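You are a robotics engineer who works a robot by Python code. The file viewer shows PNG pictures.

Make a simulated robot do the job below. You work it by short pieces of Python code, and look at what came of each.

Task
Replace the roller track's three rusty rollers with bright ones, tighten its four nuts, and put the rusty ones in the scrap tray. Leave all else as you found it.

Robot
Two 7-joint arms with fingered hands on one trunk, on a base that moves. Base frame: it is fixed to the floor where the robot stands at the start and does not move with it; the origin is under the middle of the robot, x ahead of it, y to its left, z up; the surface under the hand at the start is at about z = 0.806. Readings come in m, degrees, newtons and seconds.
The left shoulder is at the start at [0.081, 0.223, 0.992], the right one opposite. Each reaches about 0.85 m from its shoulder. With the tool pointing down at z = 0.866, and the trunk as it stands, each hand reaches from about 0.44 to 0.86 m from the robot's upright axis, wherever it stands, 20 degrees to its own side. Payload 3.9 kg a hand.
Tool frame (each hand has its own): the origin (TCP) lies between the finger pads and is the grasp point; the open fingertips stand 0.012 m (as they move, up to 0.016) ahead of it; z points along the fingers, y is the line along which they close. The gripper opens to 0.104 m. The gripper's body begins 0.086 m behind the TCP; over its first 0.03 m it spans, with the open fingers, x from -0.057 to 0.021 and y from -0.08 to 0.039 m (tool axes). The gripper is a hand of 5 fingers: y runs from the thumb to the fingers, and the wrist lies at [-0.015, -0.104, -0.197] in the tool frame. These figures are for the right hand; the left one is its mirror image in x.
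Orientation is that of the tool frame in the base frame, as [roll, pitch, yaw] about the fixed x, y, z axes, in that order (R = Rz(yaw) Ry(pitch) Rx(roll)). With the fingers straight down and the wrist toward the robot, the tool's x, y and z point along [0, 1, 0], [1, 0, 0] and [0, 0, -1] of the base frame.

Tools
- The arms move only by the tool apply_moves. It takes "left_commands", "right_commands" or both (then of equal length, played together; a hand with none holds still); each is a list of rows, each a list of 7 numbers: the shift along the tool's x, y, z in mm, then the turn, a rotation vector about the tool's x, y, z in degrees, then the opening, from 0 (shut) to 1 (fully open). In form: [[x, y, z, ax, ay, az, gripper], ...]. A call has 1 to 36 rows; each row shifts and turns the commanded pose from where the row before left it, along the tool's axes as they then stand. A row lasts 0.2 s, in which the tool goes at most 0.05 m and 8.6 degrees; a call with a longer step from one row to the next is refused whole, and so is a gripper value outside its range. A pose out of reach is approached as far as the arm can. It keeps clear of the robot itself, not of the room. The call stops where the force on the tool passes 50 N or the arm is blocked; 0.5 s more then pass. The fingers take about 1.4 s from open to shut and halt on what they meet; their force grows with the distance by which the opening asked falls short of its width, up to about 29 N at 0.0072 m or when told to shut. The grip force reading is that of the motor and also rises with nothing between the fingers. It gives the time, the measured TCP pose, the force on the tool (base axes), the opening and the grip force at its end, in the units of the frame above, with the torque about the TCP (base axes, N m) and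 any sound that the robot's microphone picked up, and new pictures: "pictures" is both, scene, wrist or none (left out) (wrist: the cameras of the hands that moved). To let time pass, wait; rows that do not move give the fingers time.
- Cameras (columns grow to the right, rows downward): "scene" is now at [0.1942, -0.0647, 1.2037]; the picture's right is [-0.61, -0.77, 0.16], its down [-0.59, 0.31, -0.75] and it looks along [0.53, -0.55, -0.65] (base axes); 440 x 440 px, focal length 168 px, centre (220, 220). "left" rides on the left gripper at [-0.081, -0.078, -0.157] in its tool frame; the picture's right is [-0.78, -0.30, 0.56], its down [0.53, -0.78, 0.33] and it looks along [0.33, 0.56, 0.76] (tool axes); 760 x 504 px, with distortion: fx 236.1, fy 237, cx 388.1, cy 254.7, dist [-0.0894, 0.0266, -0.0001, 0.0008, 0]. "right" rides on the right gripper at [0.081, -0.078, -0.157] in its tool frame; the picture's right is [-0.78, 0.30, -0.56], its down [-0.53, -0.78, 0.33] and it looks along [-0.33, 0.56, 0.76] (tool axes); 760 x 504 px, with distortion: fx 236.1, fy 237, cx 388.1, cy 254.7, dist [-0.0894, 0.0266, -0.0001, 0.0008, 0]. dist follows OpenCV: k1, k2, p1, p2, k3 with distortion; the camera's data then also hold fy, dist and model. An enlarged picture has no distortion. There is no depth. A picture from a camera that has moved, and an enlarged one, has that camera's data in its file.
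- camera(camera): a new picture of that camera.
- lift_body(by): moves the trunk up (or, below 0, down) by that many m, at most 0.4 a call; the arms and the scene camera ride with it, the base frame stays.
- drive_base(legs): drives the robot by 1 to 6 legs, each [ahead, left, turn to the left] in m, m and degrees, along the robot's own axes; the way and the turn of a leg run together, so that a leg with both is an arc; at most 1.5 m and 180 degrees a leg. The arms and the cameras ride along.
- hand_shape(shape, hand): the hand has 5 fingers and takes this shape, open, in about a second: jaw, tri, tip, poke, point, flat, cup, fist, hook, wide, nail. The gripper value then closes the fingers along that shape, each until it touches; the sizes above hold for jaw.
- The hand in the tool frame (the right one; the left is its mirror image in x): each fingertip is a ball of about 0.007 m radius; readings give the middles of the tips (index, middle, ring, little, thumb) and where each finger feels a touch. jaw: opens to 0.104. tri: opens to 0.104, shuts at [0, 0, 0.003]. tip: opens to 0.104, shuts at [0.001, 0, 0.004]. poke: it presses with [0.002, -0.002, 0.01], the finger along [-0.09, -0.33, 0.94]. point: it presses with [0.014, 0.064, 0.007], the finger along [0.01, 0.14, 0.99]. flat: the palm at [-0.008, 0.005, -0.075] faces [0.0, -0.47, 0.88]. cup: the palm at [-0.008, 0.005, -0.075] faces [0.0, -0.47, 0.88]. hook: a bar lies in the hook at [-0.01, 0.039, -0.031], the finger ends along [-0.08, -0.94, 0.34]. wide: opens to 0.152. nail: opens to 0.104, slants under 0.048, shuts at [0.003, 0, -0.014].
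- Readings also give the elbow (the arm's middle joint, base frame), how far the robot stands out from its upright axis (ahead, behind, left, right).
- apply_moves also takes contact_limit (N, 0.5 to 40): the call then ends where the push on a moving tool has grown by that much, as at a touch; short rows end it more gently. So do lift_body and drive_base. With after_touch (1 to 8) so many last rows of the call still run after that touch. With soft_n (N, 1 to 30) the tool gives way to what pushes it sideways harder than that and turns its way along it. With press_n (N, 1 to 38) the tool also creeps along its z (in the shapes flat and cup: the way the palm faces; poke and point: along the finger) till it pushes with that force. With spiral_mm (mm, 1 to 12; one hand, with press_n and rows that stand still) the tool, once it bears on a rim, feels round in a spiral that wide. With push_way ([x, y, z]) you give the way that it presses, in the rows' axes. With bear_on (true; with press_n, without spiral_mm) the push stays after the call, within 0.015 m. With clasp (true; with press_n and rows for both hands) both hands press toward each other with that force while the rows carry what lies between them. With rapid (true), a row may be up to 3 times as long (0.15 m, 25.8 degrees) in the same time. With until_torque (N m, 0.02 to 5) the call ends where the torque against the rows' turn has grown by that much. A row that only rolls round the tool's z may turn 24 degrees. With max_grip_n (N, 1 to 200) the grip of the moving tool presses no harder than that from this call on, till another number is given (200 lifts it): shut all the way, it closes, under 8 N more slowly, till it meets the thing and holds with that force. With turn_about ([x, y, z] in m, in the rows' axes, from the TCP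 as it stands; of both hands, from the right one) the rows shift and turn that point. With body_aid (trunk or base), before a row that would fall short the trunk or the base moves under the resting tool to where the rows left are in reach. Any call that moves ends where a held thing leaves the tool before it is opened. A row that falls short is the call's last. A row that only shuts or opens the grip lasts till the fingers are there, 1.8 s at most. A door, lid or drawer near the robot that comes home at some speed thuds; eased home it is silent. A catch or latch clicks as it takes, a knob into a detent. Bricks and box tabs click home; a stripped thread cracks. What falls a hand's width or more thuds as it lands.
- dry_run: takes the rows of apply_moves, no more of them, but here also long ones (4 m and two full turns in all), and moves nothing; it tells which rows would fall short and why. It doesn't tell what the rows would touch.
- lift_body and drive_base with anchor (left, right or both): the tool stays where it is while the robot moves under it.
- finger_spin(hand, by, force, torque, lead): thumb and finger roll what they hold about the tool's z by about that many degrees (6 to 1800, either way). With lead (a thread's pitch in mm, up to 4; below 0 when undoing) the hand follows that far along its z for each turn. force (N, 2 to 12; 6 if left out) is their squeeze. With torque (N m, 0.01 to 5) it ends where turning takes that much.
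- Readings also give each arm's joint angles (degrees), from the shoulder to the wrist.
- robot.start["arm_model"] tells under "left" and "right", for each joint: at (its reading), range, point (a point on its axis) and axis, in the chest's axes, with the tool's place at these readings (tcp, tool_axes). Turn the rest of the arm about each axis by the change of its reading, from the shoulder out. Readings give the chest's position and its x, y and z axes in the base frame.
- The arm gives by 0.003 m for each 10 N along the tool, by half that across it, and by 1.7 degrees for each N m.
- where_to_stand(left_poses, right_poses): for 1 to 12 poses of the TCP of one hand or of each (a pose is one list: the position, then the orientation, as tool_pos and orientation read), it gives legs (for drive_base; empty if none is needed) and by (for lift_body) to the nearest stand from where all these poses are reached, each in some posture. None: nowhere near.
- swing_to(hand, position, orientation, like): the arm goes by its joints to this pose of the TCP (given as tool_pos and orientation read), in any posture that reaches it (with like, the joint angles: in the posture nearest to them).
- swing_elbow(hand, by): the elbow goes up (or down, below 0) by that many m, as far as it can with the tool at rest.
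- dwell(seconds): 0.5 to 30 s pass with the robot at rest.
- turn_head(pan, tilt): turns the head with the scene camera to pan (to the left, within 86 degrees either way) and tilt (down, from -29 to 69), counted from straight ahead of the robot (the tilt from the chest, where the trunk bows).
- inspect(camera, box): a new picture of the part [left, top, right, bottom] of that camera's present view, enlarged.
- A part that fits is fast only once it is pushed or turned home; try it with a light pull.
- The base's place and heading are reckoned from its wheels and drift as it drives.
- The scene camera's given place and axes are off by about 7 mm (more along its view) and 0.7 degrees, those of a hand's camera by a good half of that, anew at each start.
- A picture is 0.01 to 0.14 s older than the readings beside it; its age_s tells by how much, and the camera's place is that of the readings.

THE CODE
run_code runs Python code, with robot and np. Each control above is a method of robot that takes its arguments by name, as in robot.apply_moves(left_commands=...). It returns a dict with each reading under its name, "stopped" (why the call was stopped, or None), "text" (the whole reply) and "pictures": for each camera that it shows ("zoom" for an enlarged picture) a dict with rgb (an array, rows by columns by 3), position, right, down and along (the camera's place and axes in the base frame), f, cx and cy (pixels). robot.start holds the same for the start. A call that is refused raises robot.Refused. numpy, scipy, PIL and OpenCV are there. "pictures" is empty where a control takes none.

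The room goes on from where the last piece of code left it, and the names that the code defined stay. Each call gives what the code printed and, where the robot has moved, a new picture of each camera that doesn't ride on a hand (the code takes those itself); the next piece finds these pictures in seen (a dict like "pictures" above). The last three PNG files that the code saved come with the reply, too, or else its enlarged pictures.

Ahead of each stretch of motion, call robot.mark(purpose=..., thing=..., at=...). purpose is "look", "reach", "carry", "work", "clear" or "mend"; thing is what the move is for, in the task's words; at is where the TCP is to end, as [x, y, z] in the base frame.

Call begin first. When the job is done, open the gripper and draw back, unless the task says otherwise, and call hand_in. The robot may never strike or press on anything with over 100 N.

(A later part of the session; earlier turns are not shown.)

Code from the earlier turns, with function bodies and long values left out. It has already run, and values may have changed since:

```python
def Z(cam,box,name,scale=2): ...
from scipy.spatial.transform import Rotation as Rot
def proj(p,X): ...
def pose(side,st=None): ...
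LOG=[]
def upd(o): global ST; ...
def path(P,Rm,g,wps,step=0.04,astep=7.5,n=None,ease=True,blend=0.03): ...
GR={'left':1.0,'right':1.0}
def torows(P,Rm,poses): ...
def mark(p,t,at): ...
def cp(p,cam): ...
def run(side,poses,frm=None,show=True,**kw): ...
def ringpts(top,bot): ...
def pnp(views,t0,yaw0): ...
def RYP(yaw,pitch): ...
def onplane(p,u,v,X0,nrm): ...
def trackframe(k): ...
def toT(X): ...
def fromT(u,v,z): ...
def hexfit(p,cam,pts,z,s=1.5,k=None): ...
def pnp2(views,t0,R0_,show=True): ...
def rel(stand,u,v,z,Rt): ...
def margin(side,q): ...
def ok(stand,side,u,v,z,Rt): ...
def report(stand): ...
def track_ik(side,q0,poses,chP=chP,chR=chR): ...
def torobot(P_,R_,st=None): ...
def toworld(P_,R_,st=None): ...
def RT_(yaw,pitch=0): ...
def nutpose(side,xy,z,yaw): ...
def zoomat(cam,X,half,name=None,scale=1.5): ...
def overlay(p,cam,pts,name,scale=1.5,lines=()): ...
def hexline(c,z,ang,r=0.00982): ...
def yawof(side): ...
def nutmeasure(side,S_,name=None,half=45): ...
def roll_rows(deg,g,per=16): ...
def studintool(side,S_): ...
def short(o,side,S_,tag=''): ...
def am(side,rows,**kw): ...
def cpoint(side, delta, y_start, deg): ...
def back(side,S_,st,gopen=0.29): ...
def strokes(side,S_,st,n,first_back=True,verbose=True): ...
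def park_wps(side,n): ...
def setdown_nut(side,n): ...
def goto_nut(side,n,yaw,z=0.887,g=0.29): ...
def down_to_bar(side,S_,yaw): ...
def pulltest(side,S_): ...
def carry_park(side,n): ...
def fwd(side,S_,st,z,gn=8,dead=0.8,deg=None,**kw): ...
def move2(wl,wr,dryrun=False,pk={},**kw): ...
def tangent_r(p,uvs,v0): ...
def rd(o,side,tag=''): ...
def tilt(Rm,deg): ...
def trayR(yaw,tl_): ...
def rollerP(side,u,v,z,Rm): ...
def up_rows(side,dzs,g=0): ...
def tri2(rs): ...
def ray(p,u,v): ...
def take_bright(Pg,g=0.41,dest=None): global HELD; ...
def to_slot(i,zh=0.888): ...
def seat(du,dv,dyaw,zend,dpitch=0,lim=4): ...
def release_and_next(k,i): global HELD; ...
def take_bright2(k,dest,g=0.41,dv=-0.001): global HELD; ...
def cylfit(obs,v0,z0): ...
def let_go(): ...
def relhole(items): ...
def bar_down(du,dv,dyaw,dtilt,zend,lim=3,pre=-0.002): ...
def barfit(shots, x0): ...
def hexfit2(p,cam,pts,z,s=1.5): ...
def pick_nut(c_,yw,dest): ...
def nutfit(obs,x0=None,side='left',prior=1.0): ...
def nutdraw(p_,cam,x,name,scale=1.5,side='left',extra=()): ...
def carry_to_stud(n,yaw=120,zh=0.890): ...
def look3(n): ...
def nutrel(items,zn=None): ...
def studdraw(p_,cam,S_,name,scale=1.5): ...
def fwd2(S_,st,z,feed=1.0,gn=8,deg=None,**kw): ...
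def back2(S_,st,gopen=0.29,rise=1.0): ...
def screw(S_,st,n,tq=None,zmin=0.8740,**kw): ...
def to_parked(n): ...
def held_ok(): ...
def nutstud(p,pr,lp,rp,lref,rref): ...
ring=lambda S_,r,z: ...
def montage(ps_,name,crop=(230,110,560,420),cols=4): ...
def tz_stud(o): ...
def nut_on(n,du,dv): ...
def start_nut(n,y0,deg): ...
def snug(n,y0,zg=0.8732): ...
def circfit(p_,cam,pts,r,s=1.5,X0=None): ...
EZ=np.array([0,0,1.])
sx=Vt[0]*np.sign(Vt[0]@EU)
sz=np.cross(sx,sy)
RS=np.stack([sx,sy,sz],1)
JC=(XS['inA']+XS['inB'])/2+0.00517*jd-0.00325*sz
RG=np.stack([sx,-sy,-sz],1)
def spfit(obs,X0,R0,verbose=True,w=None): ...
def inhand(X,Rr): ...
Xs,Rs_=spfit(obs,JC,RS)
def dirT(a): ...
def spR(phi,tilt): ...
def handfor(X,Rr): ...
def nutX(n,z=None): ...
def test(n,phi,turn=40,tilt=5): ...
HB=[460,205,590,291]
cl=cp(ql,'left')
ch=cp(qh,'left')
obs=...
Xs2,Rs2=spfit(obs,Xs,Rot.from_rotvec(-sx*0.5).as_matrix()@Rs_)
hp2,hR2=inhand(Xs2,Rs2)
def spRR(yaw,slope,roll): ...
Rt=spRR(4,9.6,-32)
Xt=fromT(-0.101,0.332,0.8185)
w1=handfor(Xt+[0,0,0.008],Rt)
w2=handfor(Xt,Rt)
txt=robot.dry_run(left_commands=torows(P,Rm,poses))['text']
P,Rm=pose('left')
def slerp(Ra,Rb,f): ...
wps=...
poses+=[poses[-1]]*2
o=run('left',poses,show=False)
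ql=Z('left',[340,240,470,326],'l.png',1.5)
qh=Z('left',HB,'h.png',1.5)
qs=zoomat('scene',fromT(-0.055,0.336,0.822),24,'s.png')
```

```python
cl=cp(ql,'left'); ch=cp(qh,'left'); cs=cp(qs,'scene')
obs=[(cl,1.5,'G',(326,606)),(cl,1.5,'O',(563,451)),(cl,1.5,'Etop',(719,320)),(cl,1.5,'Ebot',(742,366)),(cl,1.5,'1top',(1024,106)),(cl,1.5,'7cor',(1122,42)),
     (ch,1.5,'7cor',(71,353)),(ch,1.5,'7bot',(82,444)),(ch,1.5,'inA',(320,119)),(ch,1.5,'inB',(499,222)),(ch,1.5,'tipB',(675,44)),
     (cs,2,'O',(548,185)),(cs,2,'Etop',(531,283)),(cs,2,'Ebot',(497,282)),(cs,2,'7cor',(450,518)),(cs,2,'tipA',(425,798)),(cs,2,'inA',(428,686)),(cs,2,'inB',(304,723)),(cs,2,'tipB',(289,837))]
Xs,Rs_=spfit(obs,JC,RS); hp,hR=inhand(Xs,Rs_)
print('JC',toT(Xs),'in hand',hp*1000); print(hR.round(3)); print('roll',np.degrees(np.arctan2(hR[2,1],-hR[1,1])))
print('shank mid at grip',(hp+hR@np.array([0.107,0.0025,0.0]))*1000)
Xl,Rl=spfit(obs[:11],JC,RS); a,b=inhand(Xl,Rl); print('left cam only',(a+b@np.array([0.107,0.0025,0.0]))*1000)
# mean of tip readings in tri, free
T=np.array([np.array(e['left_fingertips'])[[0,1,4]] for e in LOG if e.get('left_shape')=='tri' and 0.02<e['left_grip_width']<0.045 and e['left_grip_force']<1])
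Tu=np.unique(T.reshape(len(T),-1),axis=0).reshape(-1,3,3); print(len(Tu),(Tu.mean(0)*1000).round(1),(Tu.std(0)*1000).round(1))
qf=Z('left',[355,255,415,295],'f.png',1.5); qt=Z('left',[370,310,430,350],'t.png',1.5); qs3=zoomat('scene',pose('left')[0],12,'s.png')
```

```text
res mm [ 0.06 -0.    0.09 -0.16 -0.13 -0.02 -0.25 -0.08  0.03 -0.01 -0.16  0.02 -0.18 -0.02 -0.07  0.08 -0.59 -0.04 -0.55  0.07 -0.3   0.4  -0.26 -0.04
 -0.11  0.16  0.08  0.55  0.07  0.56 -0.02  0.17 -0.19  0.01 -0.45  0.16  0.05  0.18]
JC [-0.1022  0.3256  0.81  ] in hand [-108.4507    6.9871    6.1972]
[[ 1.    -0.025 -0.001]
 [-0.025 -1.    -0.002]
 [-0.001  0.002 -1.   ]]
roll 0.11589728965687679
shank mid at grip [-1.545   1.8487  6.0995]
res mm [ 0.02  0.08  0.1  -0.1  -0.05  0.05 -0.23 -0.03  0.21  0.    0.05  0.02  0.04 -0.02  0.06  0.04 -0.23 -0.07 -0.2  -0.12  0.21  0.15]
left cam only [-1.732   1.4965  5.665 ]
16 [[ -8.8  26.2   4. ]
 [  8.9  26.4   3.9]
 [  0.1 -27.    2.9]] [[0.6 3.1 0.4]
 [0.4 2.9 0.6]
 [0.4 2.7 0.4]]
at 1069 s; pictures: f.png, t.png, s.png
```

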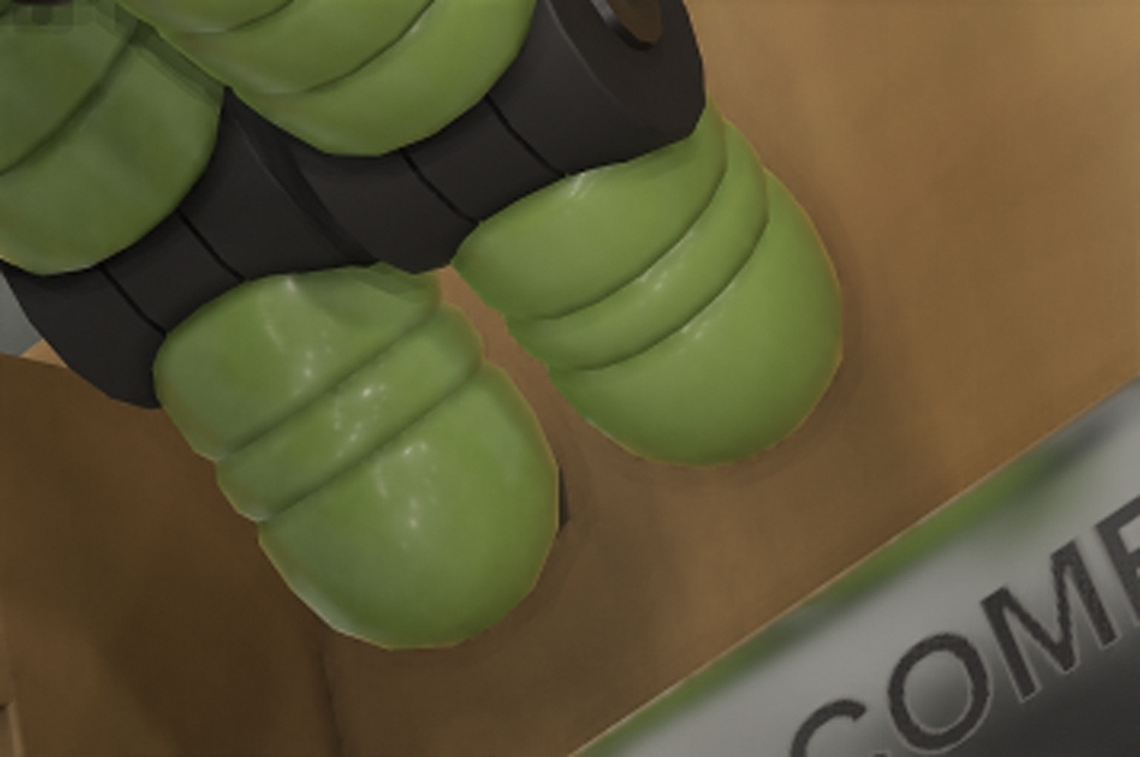

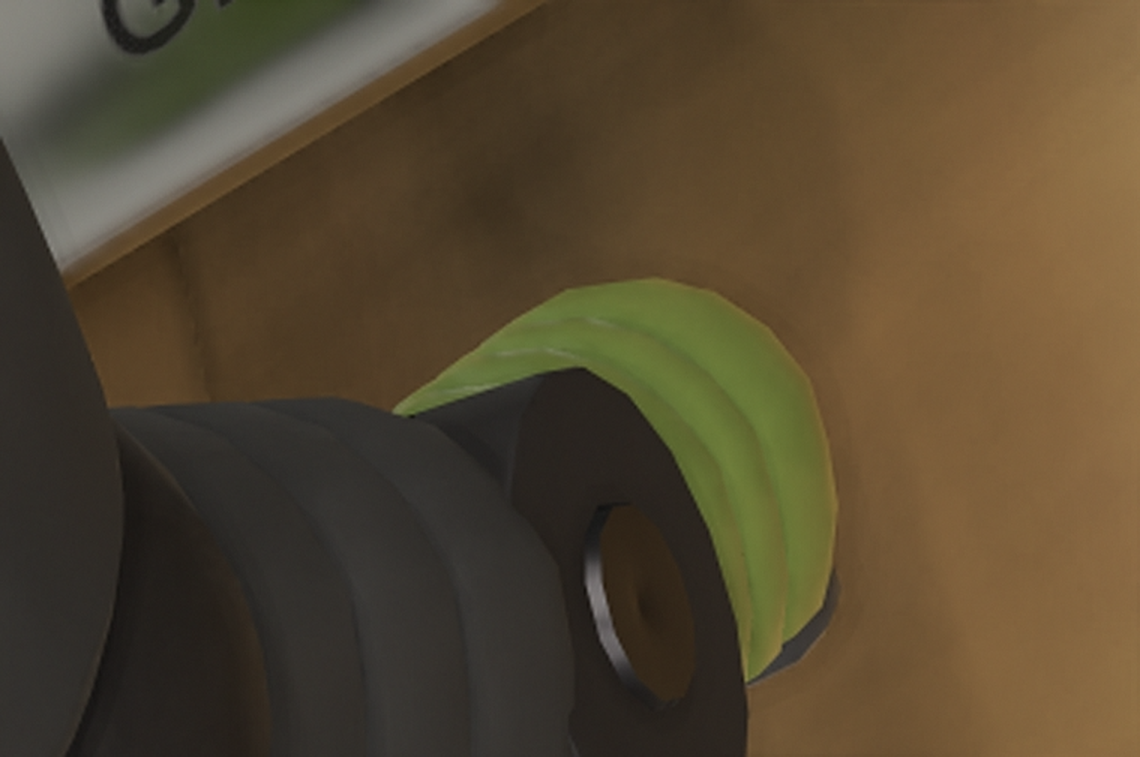

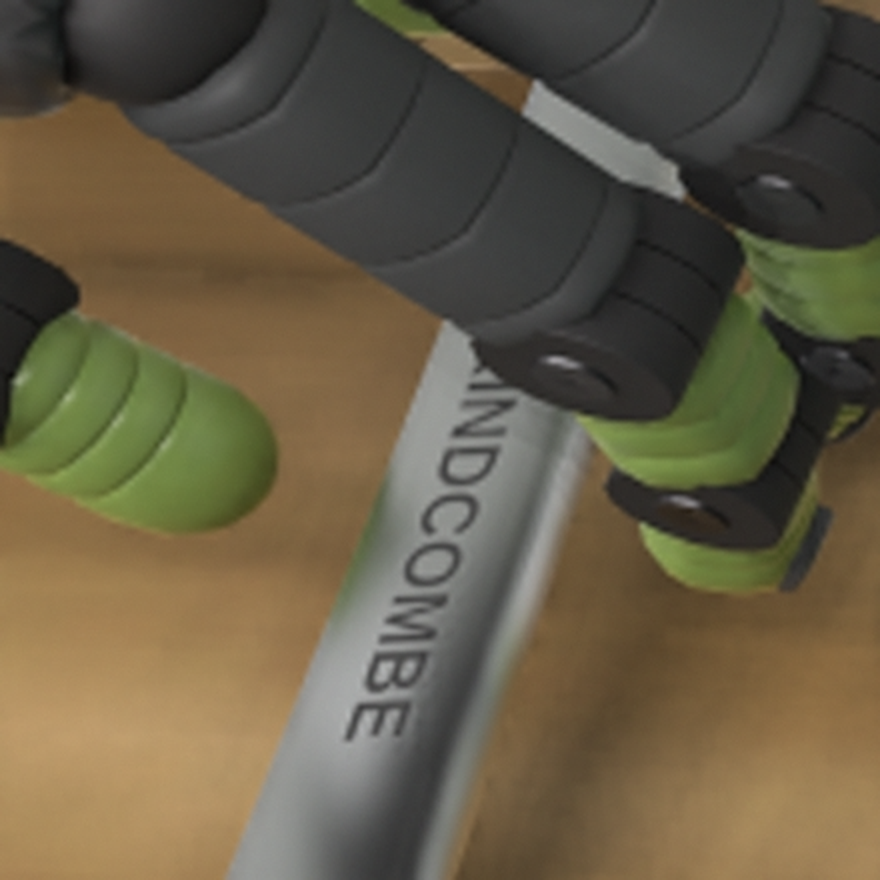

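```python
for i,e in enumerate(LOG):
    if (e['clock']<60 or 1003<e['clock']<1021) and 'left_tool_pos' in e:
        tp=(np.array(e['left_fingertips'])[[0,1,4]]*1000).round(1).tolist()
        tc=[None if t is None else (np.array(t)*1000).round(1).tolist() for t in e.get('left_touch',[])]
        print(i,e['clock'],e['left_shape'],toT(np.array(e['left_tool_pos'])).round(4),e['left_orientation'][:2],'w',e['left_grip_width'],'gf',e['left_grip_force'],'Fz',e['left_contact_force'][2],tp,[t for t in tc if t],(e['stopped'] or '')[:60])
```

```text
0 2.8 jaw [-0.0916 -0.0341  1.0936] [-179.8, -0.1] w 0.1037 gf 0.0 Fz 1.1 [[-5.6, 58.0, 3.1], [10.8, 59.0, 3.4], [-0.4, -58.7, 1.9]] [] 
1 4.3 jaw [-0.0917 -0.0345  1.0934] [-179.8, -0.1] w 0.1037 gf 0.1 Fz -0.4 [[-5.6, 58.0, 3.1], [10.8, 59.0, 3.4], [-0.4, -58.7, 1.9]] [] 
2 5.2 tri [-0.0918 -0.0345  1.0934] [-179.8, -0.1] w 0.1021 gf 0.0 Fz -0.6 [[-7.9, 57.7, 2.5], [8.6, 59.0, 4.0], [-0.4, -58.7, 1.9]] [] 
3 10.0 tri [0.2783 0.3652 0.8688] [179.8, 0.1] w 0.0417 gf 0.0 Fz -0.1 [[-9.4, 28.6, 3.9], [8.8, 28.8, 4.1], [0.1, -28.6, 2.8]] [] 
4 14.9 tri [0.2817 0.3683 0.8116] [-179.7, -0.1] w 0.0344 gf 0.0 Fz 0.0 [[-8.9, 23.5, 4.5], [8.8, 24.1, 4.1], [0.4, -26.1, 3.4]] [[12.8, 22.7, 11.7], [-4.5, -29.5, 11.9]] stopped in row 18 (left hand): the force on the tool changed
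5 16.5 tri [0.281  0.3698 0.814 ] [-179.7, -0.1] w 0.0137 gf 4.7 Fz 4.5 [[-8.1, 10.8, 2.9], [8.6, 11.7, 3.3], [0.2, -13.6, 1.7]] [[-7.6, 6.9, 7.4], [8.8, 8.2, 8.3], [0.2, -9.7, 8.5]] 
6 19.0 tri [0.281  0.3678 0.8131] [-179.5, -0.1] w 0.0261 gf 0.1 Fz 5.5 [[-7.9, 19.5, 3.6], [8.6, 19.4, 4.6], [-0.2, -20.6, 3.0]] [[-14.4, 21.6, 12.4], [-3.4, -24.6, 11.7]] 
7 20.2 tri [0.2815 0.368  0.813 ] [-179.5, -0.1] w 0.0134 gf 5.2 Fz 5.6 [[-8.6, 11.9, 4.0], [7.2, 12.5, 4.3], [0.2, -16.6, 3.5]] [[-8.5, 7.9, 7.2], [8.0, 7.3, 5.2], [-1.0, -13.0, 7.7]] 
8 22.1 tri [0.2804 0.3682 0.819 ] [-179.8, -0.1] w 0.0485 gf 0.0 Fz -0.6 [[-8.2, 31.4, 4.3], [8.8, 31.0, 4.1], [-0.3, -31.9, 2.6]] [] 
9 23.0 nail [0.2803 0.3681 0.8188] [-179.8, -0.1] w 0.097 gf 0.1 Fz -1.1 [[0.0, 57.4, 3.1], [10.0, -3.3, -42.2], [0.4, -59.1, 1.6]] [] 
10 27.6 nail [0.2841 0.3673 0.8183] [179.9, 0.2] w 0.0298 gf 0.1 Fz -0.1 [[-1.9, 21.5, -13.2], [8.9, -4.2, -47.1], [-0.6, -22.9, -15.6]] [] 
11 31.5 nail [0.2803 0.3674 0.7927] [-179.8, -0.4] w 0.0305 gf 0.0 Fz 0.8 [[-2.2, 21.6, -13.9], [8.9, -4.2, -47.1], [-0.6, -22.9, -15.6]] [[-5.6, 18.3, -7.3]] stopped in row 17 (left hand): the force on the tool changed
12 33.4 nail [0.2797 0.3675 0.7928] [-179.8, -0.4] w 0.0156 gf 5.6 Fz 2.8 [[-4.0, 12.1, -15.2], [9.5, -4.4, -50.2], [-2.4, -16.7, -14.8]] [[-4.0, 8.6, -12.2], [-2.8, -11.9, -12.7]] 
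13 34.8 nail [0.2803 0.3662 0.7948] [-179.9, -0.4] w 0.0101 gf 5.0 Fz 5.7 [[-2.3, 11.5, -13.4], [8.9, -2.3, -52.7], [-2.1, -15.1, -15.3]] [[-1.3, 7.6, -10.6], [-0.6, -10.1, -9.6]] 
14 36.1 nail [0.2805 0.3678 0.803 ] [-179.8, -0.4] w 0.01 gf 11.0 Fz -1.3 [[-5.1, 10.4, -13.1], [9.2, -3.1, -51.8], [-4.9, -15.9, -14.0]] [[-2.1, 6.2, -10.3], [-4.3, -10.8, -8.5]] 
15 37.5 nail [0.2797 0.3674 0.8185] [-179.8, -0.4] w 0.0093 gf 5.5 Fz -1.2 [[-3.9, 10.9, -14.1], [8.3, -3.8, -51.7], [-3.0, -16.1, -12.7]] [[-2.7, 5.9, -11.3], [-4.2, -12.0, -7.0]] 
16 40.8 nail [0.1863 0.348  0.8307] [179.8, 12.0] w 0.0092 gf 13.0 Fz -0.7 [[-4.9, 10.9, -12.0], [7.7, -2.9, -52.7], [-2.1, -15.2, -14.8]] [[-3.4, 7.3, -10.0], [-0.5, -10.1, -6.6]] 
17 43.0 nail [0.185  0.3398 0.8174] [179.9, 12.4] w 0.0053 gf 29.2 Fz 0.0 [[-3.5, 9.3, -15.2], [8.8, -3.1, -57.8], [-2.1, -15.4, -11.7]] [[-3.3, 5.8, -12.0], [1.2, -10.8, -5.1]] stopped in row 8 (left hand): the force on the tool changed 
18 45.6 nail [0.186  0.3392 0.8277] [179.9, 12.3] w 0.043 gf 0.0 Fz -0.3 [[-0.5, 29.0, -14.3], [7.5, -3.9, -46.7], [-2.0, -29.8, -15.2]] [] 
19 46.5 tri [0.186  0.3391 0.8275] [179.9, 12.3] w 0.0957 gf 0.1 Fz 0.5 [[-8.9, 56.3, 3.9], [8.1, 55.8, 3.4], [-1.3, -59.0, 1.4]] [] 
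20 48.4 tri [0.1845 0.3399 0.8219] [-179.9, 11.1] w 0.0306 gf 0.0 Fz 0.5 [[-8.2, 19.6, 3.3], [9.2, 21.5, 2.8], [0.4, -22.2, 2.6]] [] 
21 50.1 tri [0.1845 0.3397 0.8193] [-179.7, 11.1] w 0.0048 gf 28.6 Fz -0.8 [[-9.2, 6.0, 1.5], [11.5, 0.2, -1.0], [-0.8, 5.5, -2.9]] [[-11.0, 11.0, -13.8], [29.5, 6.7, -36.1]] 
22 52.2 tri [0.128  0.2461 0.9499] [-169.6, 9.7] w 0.0 gf 19.0 Fz 0.6 [[-8.3, 1.2, 2.1], [9.9, -5.5, -1.9], [0.4, 12.8, -4.9]] [] stopped in row 9 (left hand): the held thing left the tool; 
23 54.9 tri [0.0335 0.2141 0.9512] [-169.5, 9.6] w 0.0 gf 29.0 Fz -0.2 [[-8.4, -1.5, 1.7], [10.0, -6.8, -2.9], [-0.5, 14.8, -5.3]] [] 
24 55.8 nail [0.0334 0.2146 0.9512] [-169.5, 9.7] w 0.0938 gf 0.2 Fz 1.1 [[-1.5, 56.6, 3.0], [8.9, -5.5, -44.7], [1.2, -54.3, 2.6]] [] 
25 59.6 nail [-0.1057  0.1267  0.8876] [-179.9, 0.2] w 0.0309 gf 0.1 Fz 0.2 [[-2.2, 23.5, -14.4], [9.5, -3.3, -46.6], [-1.4, -22.7, -15.0]] [] 
316 1005.1 nail [0.1095 0.2218 0.9293] [179.8, 0.4] w 0.0303 gf 0.1 Fz 0.6 [[-2.0, 23.0, -13.2], [9.1, -4.2, -47.9], [-1.9, -22.2, -14.5]] [] 
317 1006.0 tip [0.1096 0.2216 0.9291] [179.9, 0.4] w 0.0912 gf 0.1 Fz 0.4 [[-0.4, 56.4, 2.8], [9.1, -4.2, -47.9], [-1.2, -57.7, 1.8]] [] 
318 1009.2 tip [0.1089 0.28   0.8461] [-179.9, -0.2] w 0.0357 gf 0.0 Fz 0.3 [[-0.9, 23.9, 3.7], [9.2, -4.3, -47.0], [-0.7, -26.3, 2.9]] [] 
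319 1012.2 tip [0.108  0.2732 0.8119] [-180.0, -0.3] w 0.0349 gf 0.1 Fz 0.7 [[-0.9, 23.9, 3.7], [9.2, -4.3, -47.0], [0.2, -24.1, 3.1]] [[-3.1, 25.9, 11.9], [-4.8, -25.8, 5.4]] stopped in row 12 (left hand): the force on the tool changed
320 1013.8 tip [0.108  0.2727 0.8121] [179.9, -0.2] w 0.0192 gf 8.0 Fz 1.7 [[0.1, 16.5, 3.9], [9.2, -4.0, -53.7], [0.5, -17.7, 3.4]] [[-0.8, 13.5, 6.6], [-0.4, -12.0, 3.0]] 
321 1015.2 tip [0.1088 0.2739 0.8417] [-179.9, -0.1] w 0.0188 gf 7.8 Fz -1.2 [[0.1, 16.5, 3.9], [8.9, -2.6, -58.3], [0.5, -17.7, 3.4]] [[-1.4, 12.4, 4.4], [0.2, -12.4, 3.5]] 
322 1017.8 tip [0.1456 0.2913 0.976 ] [180.0, -0.1] w 0.0184 gf 7.9 Fz -0.3 [[0.1, 16.5, 3.9], [9.4, -2.3, -59.0], [-1.6, -17.8, 3.0]] [[1.1, 12.1, 3.4], [-1.6, -12.0, 2.4]] 
323 1019.8 tip [0.1428 0.2916 1.0074] [180.0, 0.0] w 0.0182 gf 7.9 Fz -0.9 [[0.1, 16.5, 3.9], [9.4, -2.3, -59.0], [-1.3, -17.1, 3.0]] [[-1.3, 11.3, 3.8], [-1.8, -12.4, 4.0]]
at 1069 s; pictures: none, as the robot has not moved
```

```python
for i,e in enumerate(LOG):
    if (i in range(8,22) or e['clock']>1009) and 'left_tool_pos' in e:
        Rr=Rot.from_euler('xyz',e['left_orientation'],degrees=True).as_matrix()
        print(i,e['clock'],toT(np.array(e['left_tool_pos'])).round(3),'yaw',e['left_orientation'][2],'F',e.get('left_mean force',e['left_contact_force']),'Ttool',(Rr.T@np.array(e['left_torque'])).round(3),e['left_grip_force'])
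```

```text
8 22.1 [0.28  0.368 0.819] yaw -7.2 F [-0.1, 0.5, -0.6] Ttool [0.001 0.01  0.01 ] 0.0
9 23.0 [0.28  0.368 0.819] yaw -7.2 F [0.2, 0.1, -1.1] Ttool [-0.011 -0.009  0.   ] 0.1
10 27.6 [0.284 0.367 0.818] yaw -7.1 F [0.7, 0.7, -0.1] Ttool [-0.02   0.002  0.01 ] 0.1
11 31.5 [0.28  0.367 0.793] yaw -7.2 F [-0.2, 0.4, 0.8] Ttool [-0.073 -0.021  0.01 ] 0.0
12 33.4 [0.28  0.367 0.793] yaw -7.2 F [0.25, -0.52, 2.42] Ttool [ 0.007 -0.021 -0.01 ] 5.6
13 34.8 [0.28  0.366 0.795] yaw -7.3 F [-0.21, 1.08, 4.36] Ttool [ 0.047 -0.026  0.04 ] 5.0
14 36.1 [0.281 0.368 0.803] yaw -7.2 F [0.13, 0.03, -0.98] Ttool [0.024 0.027 0.   ] 11.0
15 37.5 [0.28  0.367 0.818] yaw -7.2 F [-0.22, 0.1, -1.24] Ttool [ 0.006 -0.031 -0.01 ] 5.5
16 40.8 [0.186 0.348 0.831] yaw -9.2 F [-0.06, 0.01, -0.93] Ttool [-0.011 -0.008  0.002] 13.0
17 43.0 [0.185 0.34  0.817] yaw -6.1 F [0.5, -0.2, 0.0] Ttool [ 0.023 -0.094 -0.036] 29.2
18 45.6 [0.186 0.339 0.828] yaw -6.0 F [0.3, -0.2, -0.3] Ttool [-0.003 -0.01  -0.01 ] 0.0
19 46.5 [0.186 0.339 0.827] yaw -6.1 F [0.7, -0.5, 0.5] Ttool [ 0.008 -0.021 -0.002] 0.1
20 48.4 [0.185 0.34  0.822] yaw -8.9 F [0.6, -0.9, 0.5] Ttool [-0.003 -0.02   0.001] 0.0
21 50.1 [0.185 0.34  0.819] yaw -8.9 F [0.01, 0.2, -0.1] Ttool [ 0.004 -0.012 -0.021] 28.6
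318 1009.2 [0.109 0.28  0.846] yaw 18.3 F [0.0, 0.2, 0.3] Ttool [ 0.016 -0.016  0.02 ] 0.0
319 1012.2 [0.108 0.273 0.812] yaw 18.3 F [1.0, -0.7, 0.7] Ttool [-0.038 -0.013 -0.01 ] 0.1
320 1013.8 [0.108 0.273 0.812] yaw 18.4 F [0.9, -0.1, 1.7] Ttool [-0.079  0.048 -0.03 ] 8.0
321 1015.2 [0.109 0.274 0.842] yaw 18.5 F [0.8, -0.3, -1.2] Ttool [-0.003 -0.054 -0.02 ] 7.8
322 1017.8 [0.146 0.291 0.976] yaw 18.4 F [0.7, 0.8, -0.3] Ttool [-0.032  0.    -0.   ] 7.9
323 1019.8 [0.143 0.292 1.007] yaw 18.9 F [-0.2, 1.0, -0.9] Ttool [ 0.001 -0.063  0.03 ] 7.9
324 1025.0 [-0.126  0.325  1.007] yaw 0.2 F [0.1, 1.0, 0.0] Ttool [-0.03 -0.   -0.  ] 8.3
325 1026.1 [-0.123  0.325  1.007] yaw 0.3 F [-0.1, -0.7, 1.9] Ttool [ 0.01 -0.01  0.01] 7.9
326 1037.8 [0.073 0.354 0.849] yaw 0.1 F [-0.5, 1.7, 2.4] Ttool [ 0.04 -0.03 -0.01] 8.0
327 1039.5 [0.078 0.355 0.849] yaw 0.1 F [1.1, 1.0, 0.3] Ttool [-0.01 -0.02 -0.  ] 0.1
328 1041.5 [-0.     0.342  0.884] yaw 0.6 F [-0.4, -0.7, -1.0] Ttool [-0.02 -0.01  0.01] 0.0
329 1042.4 [-0.     0.342  0.884] yaw 0.6 F [0.1, 0.8, 0.8] Ttool [-0.01 -0.   -0.  ] 0.0
330 1058.8 [0.001 0.344 0.836] yaw -1.7 F [-0.1, -0.7, 0.3] Ttool [-0.032 -0.009  0.004] 0.0
331 1060.6 [0.003 0.344 0.832] yaw -1.7 F [0.03, -0.22, -0.07] Ttool [-0.009 -0.02  -0.012] 12.1
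332 1062.5 [0.002 0.349 0.862] yaw -0.3 F [0.0, 0.2, -2.1] Ttool [ 0.03   0.04  -0.002] 11.9
333 1065.7 [0.006 0.352 0.827] yaw 11.5 F [0.9, 0.4, -0.3] Ttool [ 0.02   0.041 -0.038] 12.3
334 1068.6 [0.002 0.344 0.835] yaw -1.7 F [0.15, -0.16, -0.13] Ttool [-0.018  0.011 -0.013] 0.1
at 1069 s; pictures: none, as the robot has not moved
```

```python
mark('reach','spanner',pose('left')[0]-sx*0.01)
o=am('left',[[-5,0.8,0.7,-1.5,0,-0.7,0.32],[-5.5,1.0,0.8,-1.5,0,-0.7,0.27],[0,0,0,0,0,0,0.27],[0,0,0,0,0,0,0.27]]); rd(o,'left')
SB=[345,205,555,344]
ql=Z('left',SB,'l.png',1.5)
import cv2
def flatview(q,X,Rr,name,xr=(-0.025,0.135),yr=(-0.028,0.028),z=0.003,s=7000,cam='left'):
    c=cp(q,cam); xs=np.arange(xr[0],xr[1],1/s); ys=np.arange(yr[1],yr[0],-1/s); gx,gy=np.meshgrid(xs,ys)
    W=X+np.stack([gx.ravel(),gy.ravel(),np.full(gx.size,z)],1)@Rr.T; uv=proj(c,W).astype(np.float32)
    im=cv2.remap(q['rgb'],uv[:,0].reshape(gx.shape),uv[:,1].reshape(gx.shape),cv2.INTER_CUBIC)
    if name: cv2.imwrite(name,im[:,:,::-1])
    return im
ql=Z('left',[340,240,470,326],'l.png',1.5); HB=[440,185,570,271]; qh=Z('left',HB,'h.png',1.5)
```

```text
t 1069.9 T [-0.0076  0.34    0.8335] rpy [176.6, -10.5, 0.0] F [0.02, -0.13, -0.09] Tq [-0.04, 0.0, -0.04] w 0.0289 gf 0.0 
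    tips [[-7.5, 21.2, 4.2], [9.2, 21.2, 3.1], [0.0, -21.1, 2.9]] touch None  {}
at 1070 s; pictures: scene, l.png, h.png
```

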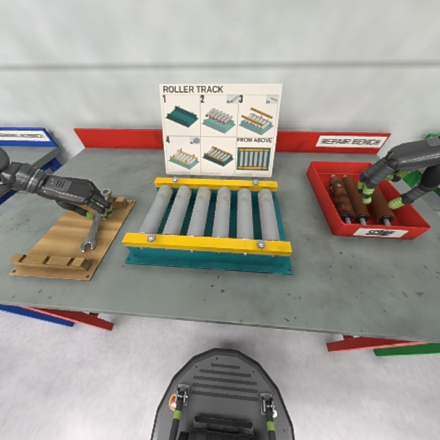

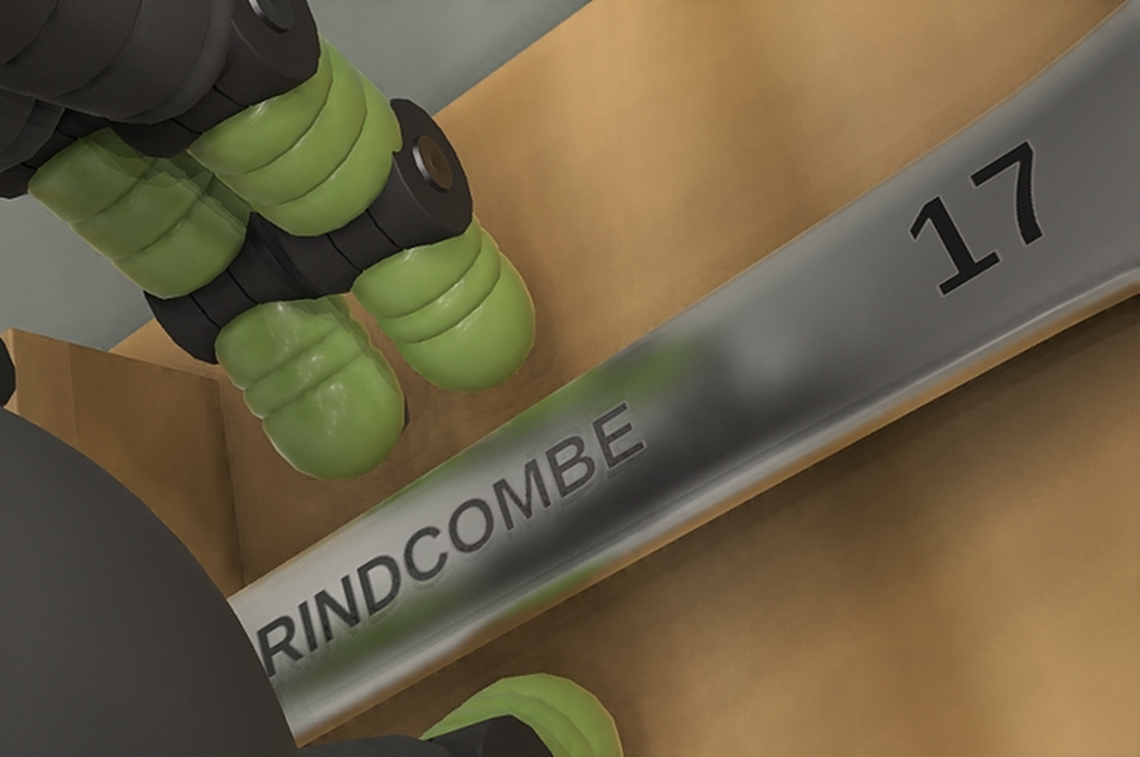

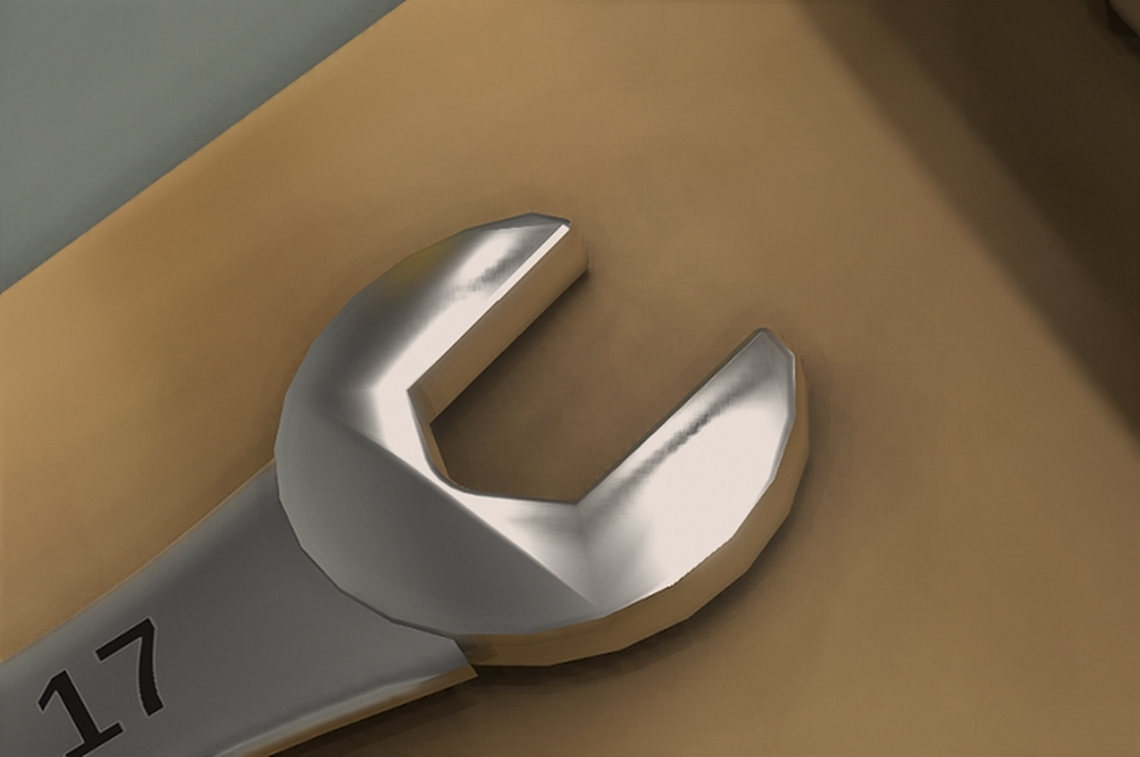

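```python
def fit_left(pl,ph,extra=[],X0=None,R0=None):
    global Xs,Rs_,hp,hR
    cl=cp(ql,'left'); ch=cp(qh,'left'); P,Rm=pose('left')
    obs=[(cl,1.5,k,v) for k,v in pl.items()]+[(ch,1.5,k,v) for k,v in ph.items()]+extra
    Xs,Rs_=spfit(obs,P+Rm@hp,Rm@hR); hp,hR=inhand(Xs,Rs_)
    L=-hp[0]/hR[0,0]
    print('JC',toT(Xs),'in hand',hp*1000,'roll',round(np.degrees(np.arctan2(hR[2,1],-hR[1,1])),1),'axis',hR[:,0].round(3),'shank mid at grip',(hp+hR@np.array([L,0.0025,0.0]))*1000)
fit_left({'O':(470,523),'Etop':(627,403),'Ebot':(648,447),'1top':(933,200),'7cor':(1028,140),'7bot':(1033,240)},{'7cor':(150,618),'tipA':(571,222),'inA':(410,390),'inB':(577,502),'tipB':(760,328)})
```

```text
res mm [ 0.18  0.06  0.03 -0.14 -0.4   0.06  0.09  0.04  0.17  0.05  0.13 -0.03  0.13 -0.04 -0.03  0.03 -0.39 -0.06 -0.21 -0.1   0.3   0.11]
JC [-0.1019  0.3241  0.8107] in hand [-98.0521   2.7733   5.1985] roll -4.7 axis [1.    0.006 0.003] shank mid at grip [0.0164 0.9064 5.2581]
at 1070 s; pictures: none, as the robot has not moved
```

```python
o=am('left',[[0,0.6,0.7,0,0,0,0.27],[0,0,0,0,0,0,0]],max_grip_n=6); rd(o,'left')
ql=Z('left',[340,240,470,326],'l.png',1.5); qh=Z('left',HB,'h.png',1.5)
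```

```text
t 1071.2 T [-0.0066  0.3407  0.8309] rpy [176.7, -10.5, 0.0] F [-0.1, 0.3, -0.3] Tq [-0.03, 0.03, -0.01] w 0.0131 gf 5.9 
    tips [[-8.7, 12.6, 4.0], [8.7, 12.9, 4.0], [0.5, -15.9, 2.8]] touch [[-0.0087, 0.0067, 0.0034], [0.0089, 0.0085, 0.003], None, None, [0.0001, -0.0099, 0.0008]]  {}
at 1071 s; pictures: scene, l.png, h.png
```

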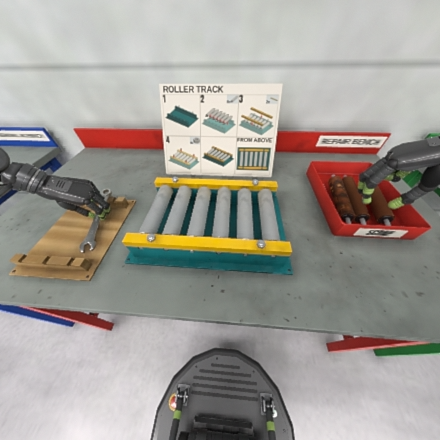

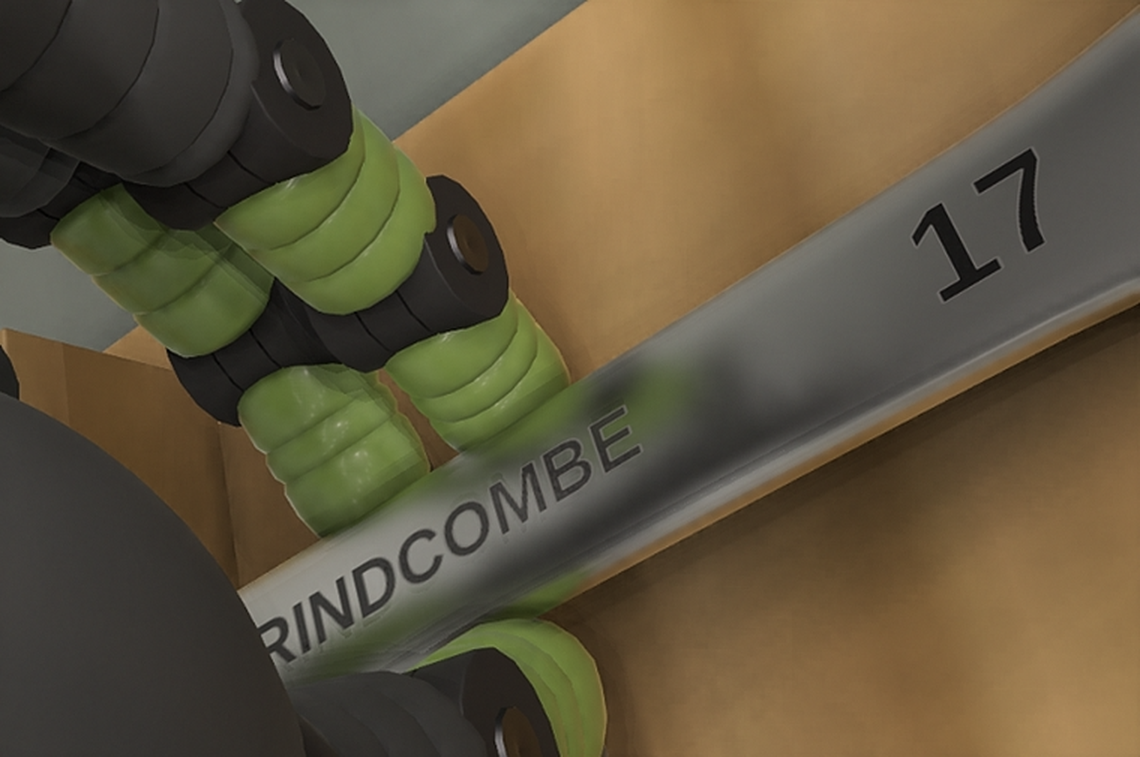

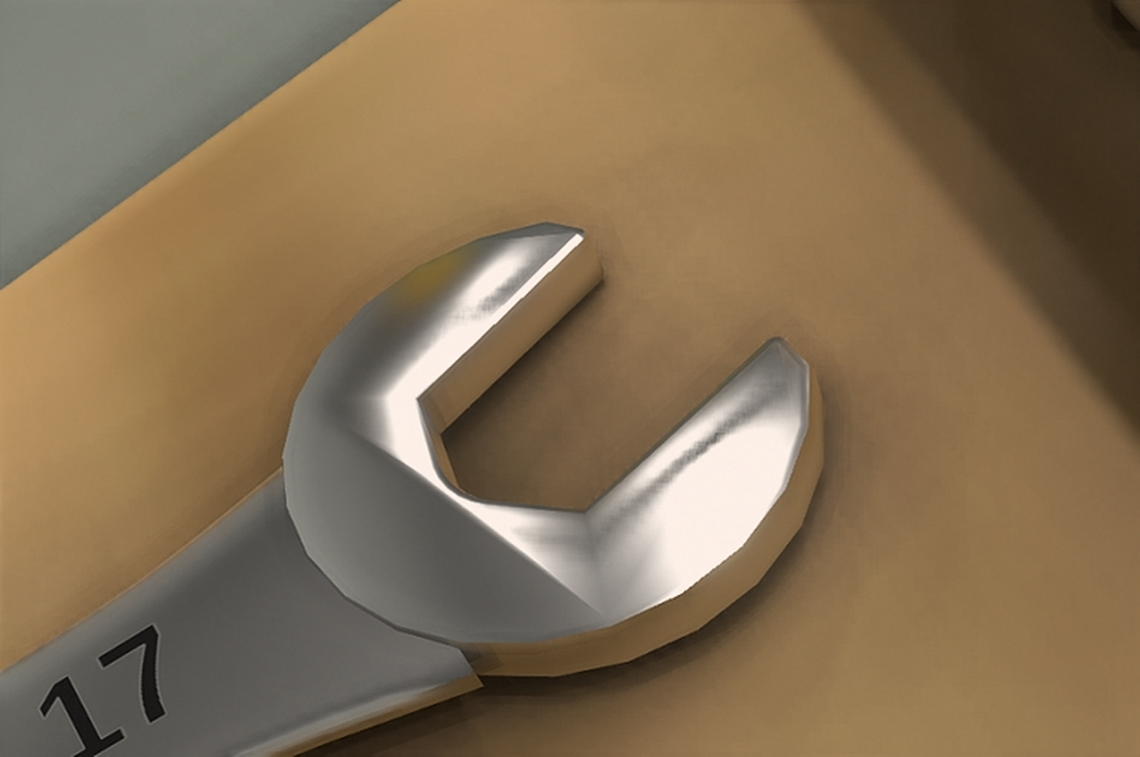

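```python
fit_left({'O':(467,527),'Etop':(625,406),'Ebot':(644,452),'1top':(936,206),'7cor':(1033,148),'7bot':(1038,248)},{'7cor':(154,624),'tipA':(585,232),'inA':(420,399),'inB':(586,511),'tipB':(776,337)})
mark('carry','spanner',handfor(nutX('NL')+dirT(127.8)*0.03,spR(127.8,3))[0])
o=am('left',up_rows('left',[0.003,0.006,0.007,0.004,0,0])); rd(o,'left')
ql=Z('left',[340,240,470,326],'l.png',1.5); qh=Z('left',HB,'h.png',1.5)
```

```text
res mm [ 0.06 -0.01  0.08  0.   -0.27  0.03  0.12  0.1   0.17 -0.01 -0.05 -0.09  0.19  0.03  0.01 -0.02 -0.36 -0.12 -0.13 -0.09  0.19  0.17]
JC [-0.1032  0.3272  0.8092] in hand [-99.8188   0.1272   3.5452] roll -6.3 axis [ 1.     0.016 -0.   ] shank mid at grip [ 0.0409 -0.7108  3.24  ]
 t 1073.0 T [-0.0068  0.3406  0.8309] rpy [176.6, -10.5, 0.1] F [0.15, -0.08, -0.11] Tq [-0.04, 0.0, -0.01] w 0.0037 gf 5.7 
    tips [[-8.8, 5.1, 2.7], [7.9, 5.8, 1.9], [0.6, -8.4, 2.2]] touch [[-0.0082, 0.0022, -0.0017], [0.0084, 0.0014, -0.0012], None, None, [-0.0002, -0.0039, -0.0036]]  {}
at 1073 s; pictures: scene, l.png, h.png
```

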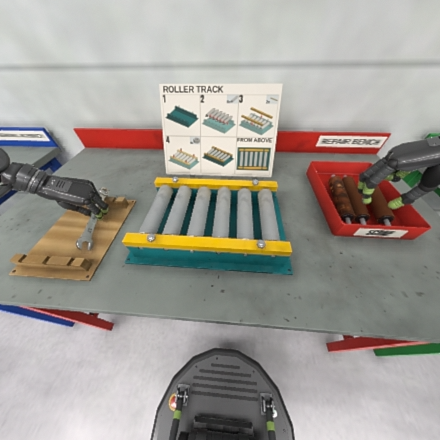

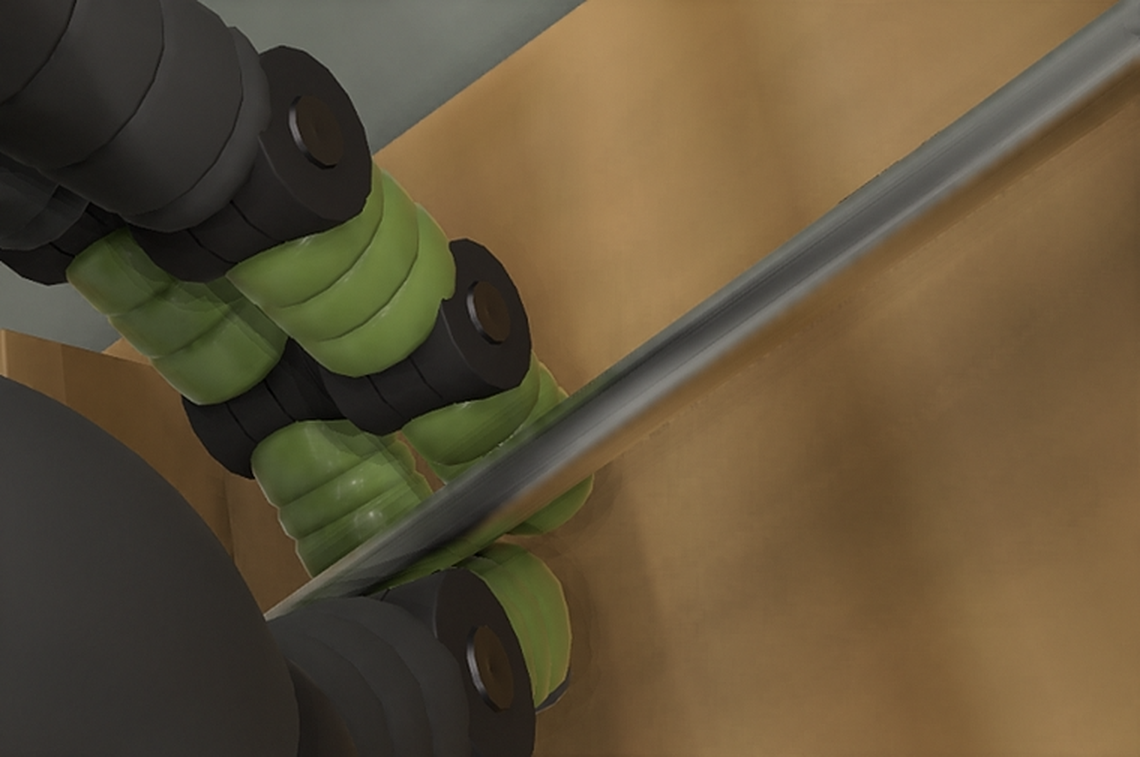

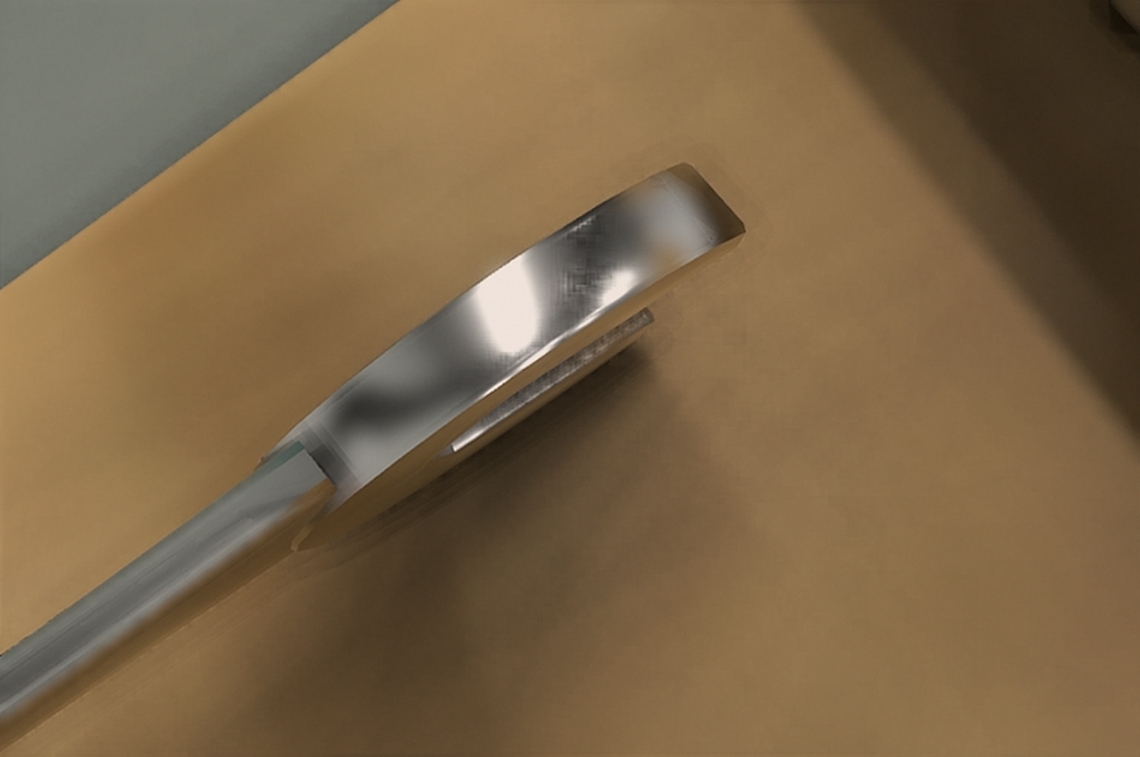

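```python
mark('mend','spanner',pose('left')[0]-sx*0.009-sz*0.013)
o=am('left',[[0,0,0,0.8,0,0,0.1],[-2,0,0,0.8,0,0,0.2],[-3,0,0,0.9,0,0,0.32],[-4,0,0,0.8,0,0,0.45]],max_grip_n=8)
o=upd(robot.hand_shape(shape='nail',hand='left')); GR['left']=1
o=am('left',[[0,0,0,0,0,0,0.31],[0,0,4,0,0,0,0.31],[0,0,4,0,0,0,0.31],[0,0,2,0,0,0,0.31],[0,0,0,0,0,0,0.31],[0,0,0,0,0,0,0.31]]); rd(o,'left')
LB=[340,225,470,311]; HB=[440,170,580,263]
ql=Z('left',LB,'l.png',1.5); qh=Z('left',HB,'h.png',1.5)
qs=zoomat('scene',pose('left')[0]+[0,0,0.01]-sx*0.015,16,'s.png')
```

```text
t 1078.4 T [-0.0132  0.3376  0.8202] rpy [-179.8, -10.4, -0.1] F [0.75, -0.3, 0.16] Tq [0.02, 0.01, 0.04] w 0.0322 gf 0.1 
    tips [[-2.2, 23.7, -14.4], [8.5, -3.8, -46.9], [-1.3, -24.3, -14.9]] touch None  {}
at 1078 s; pictures: scene, l.png, h.png, s.png
```

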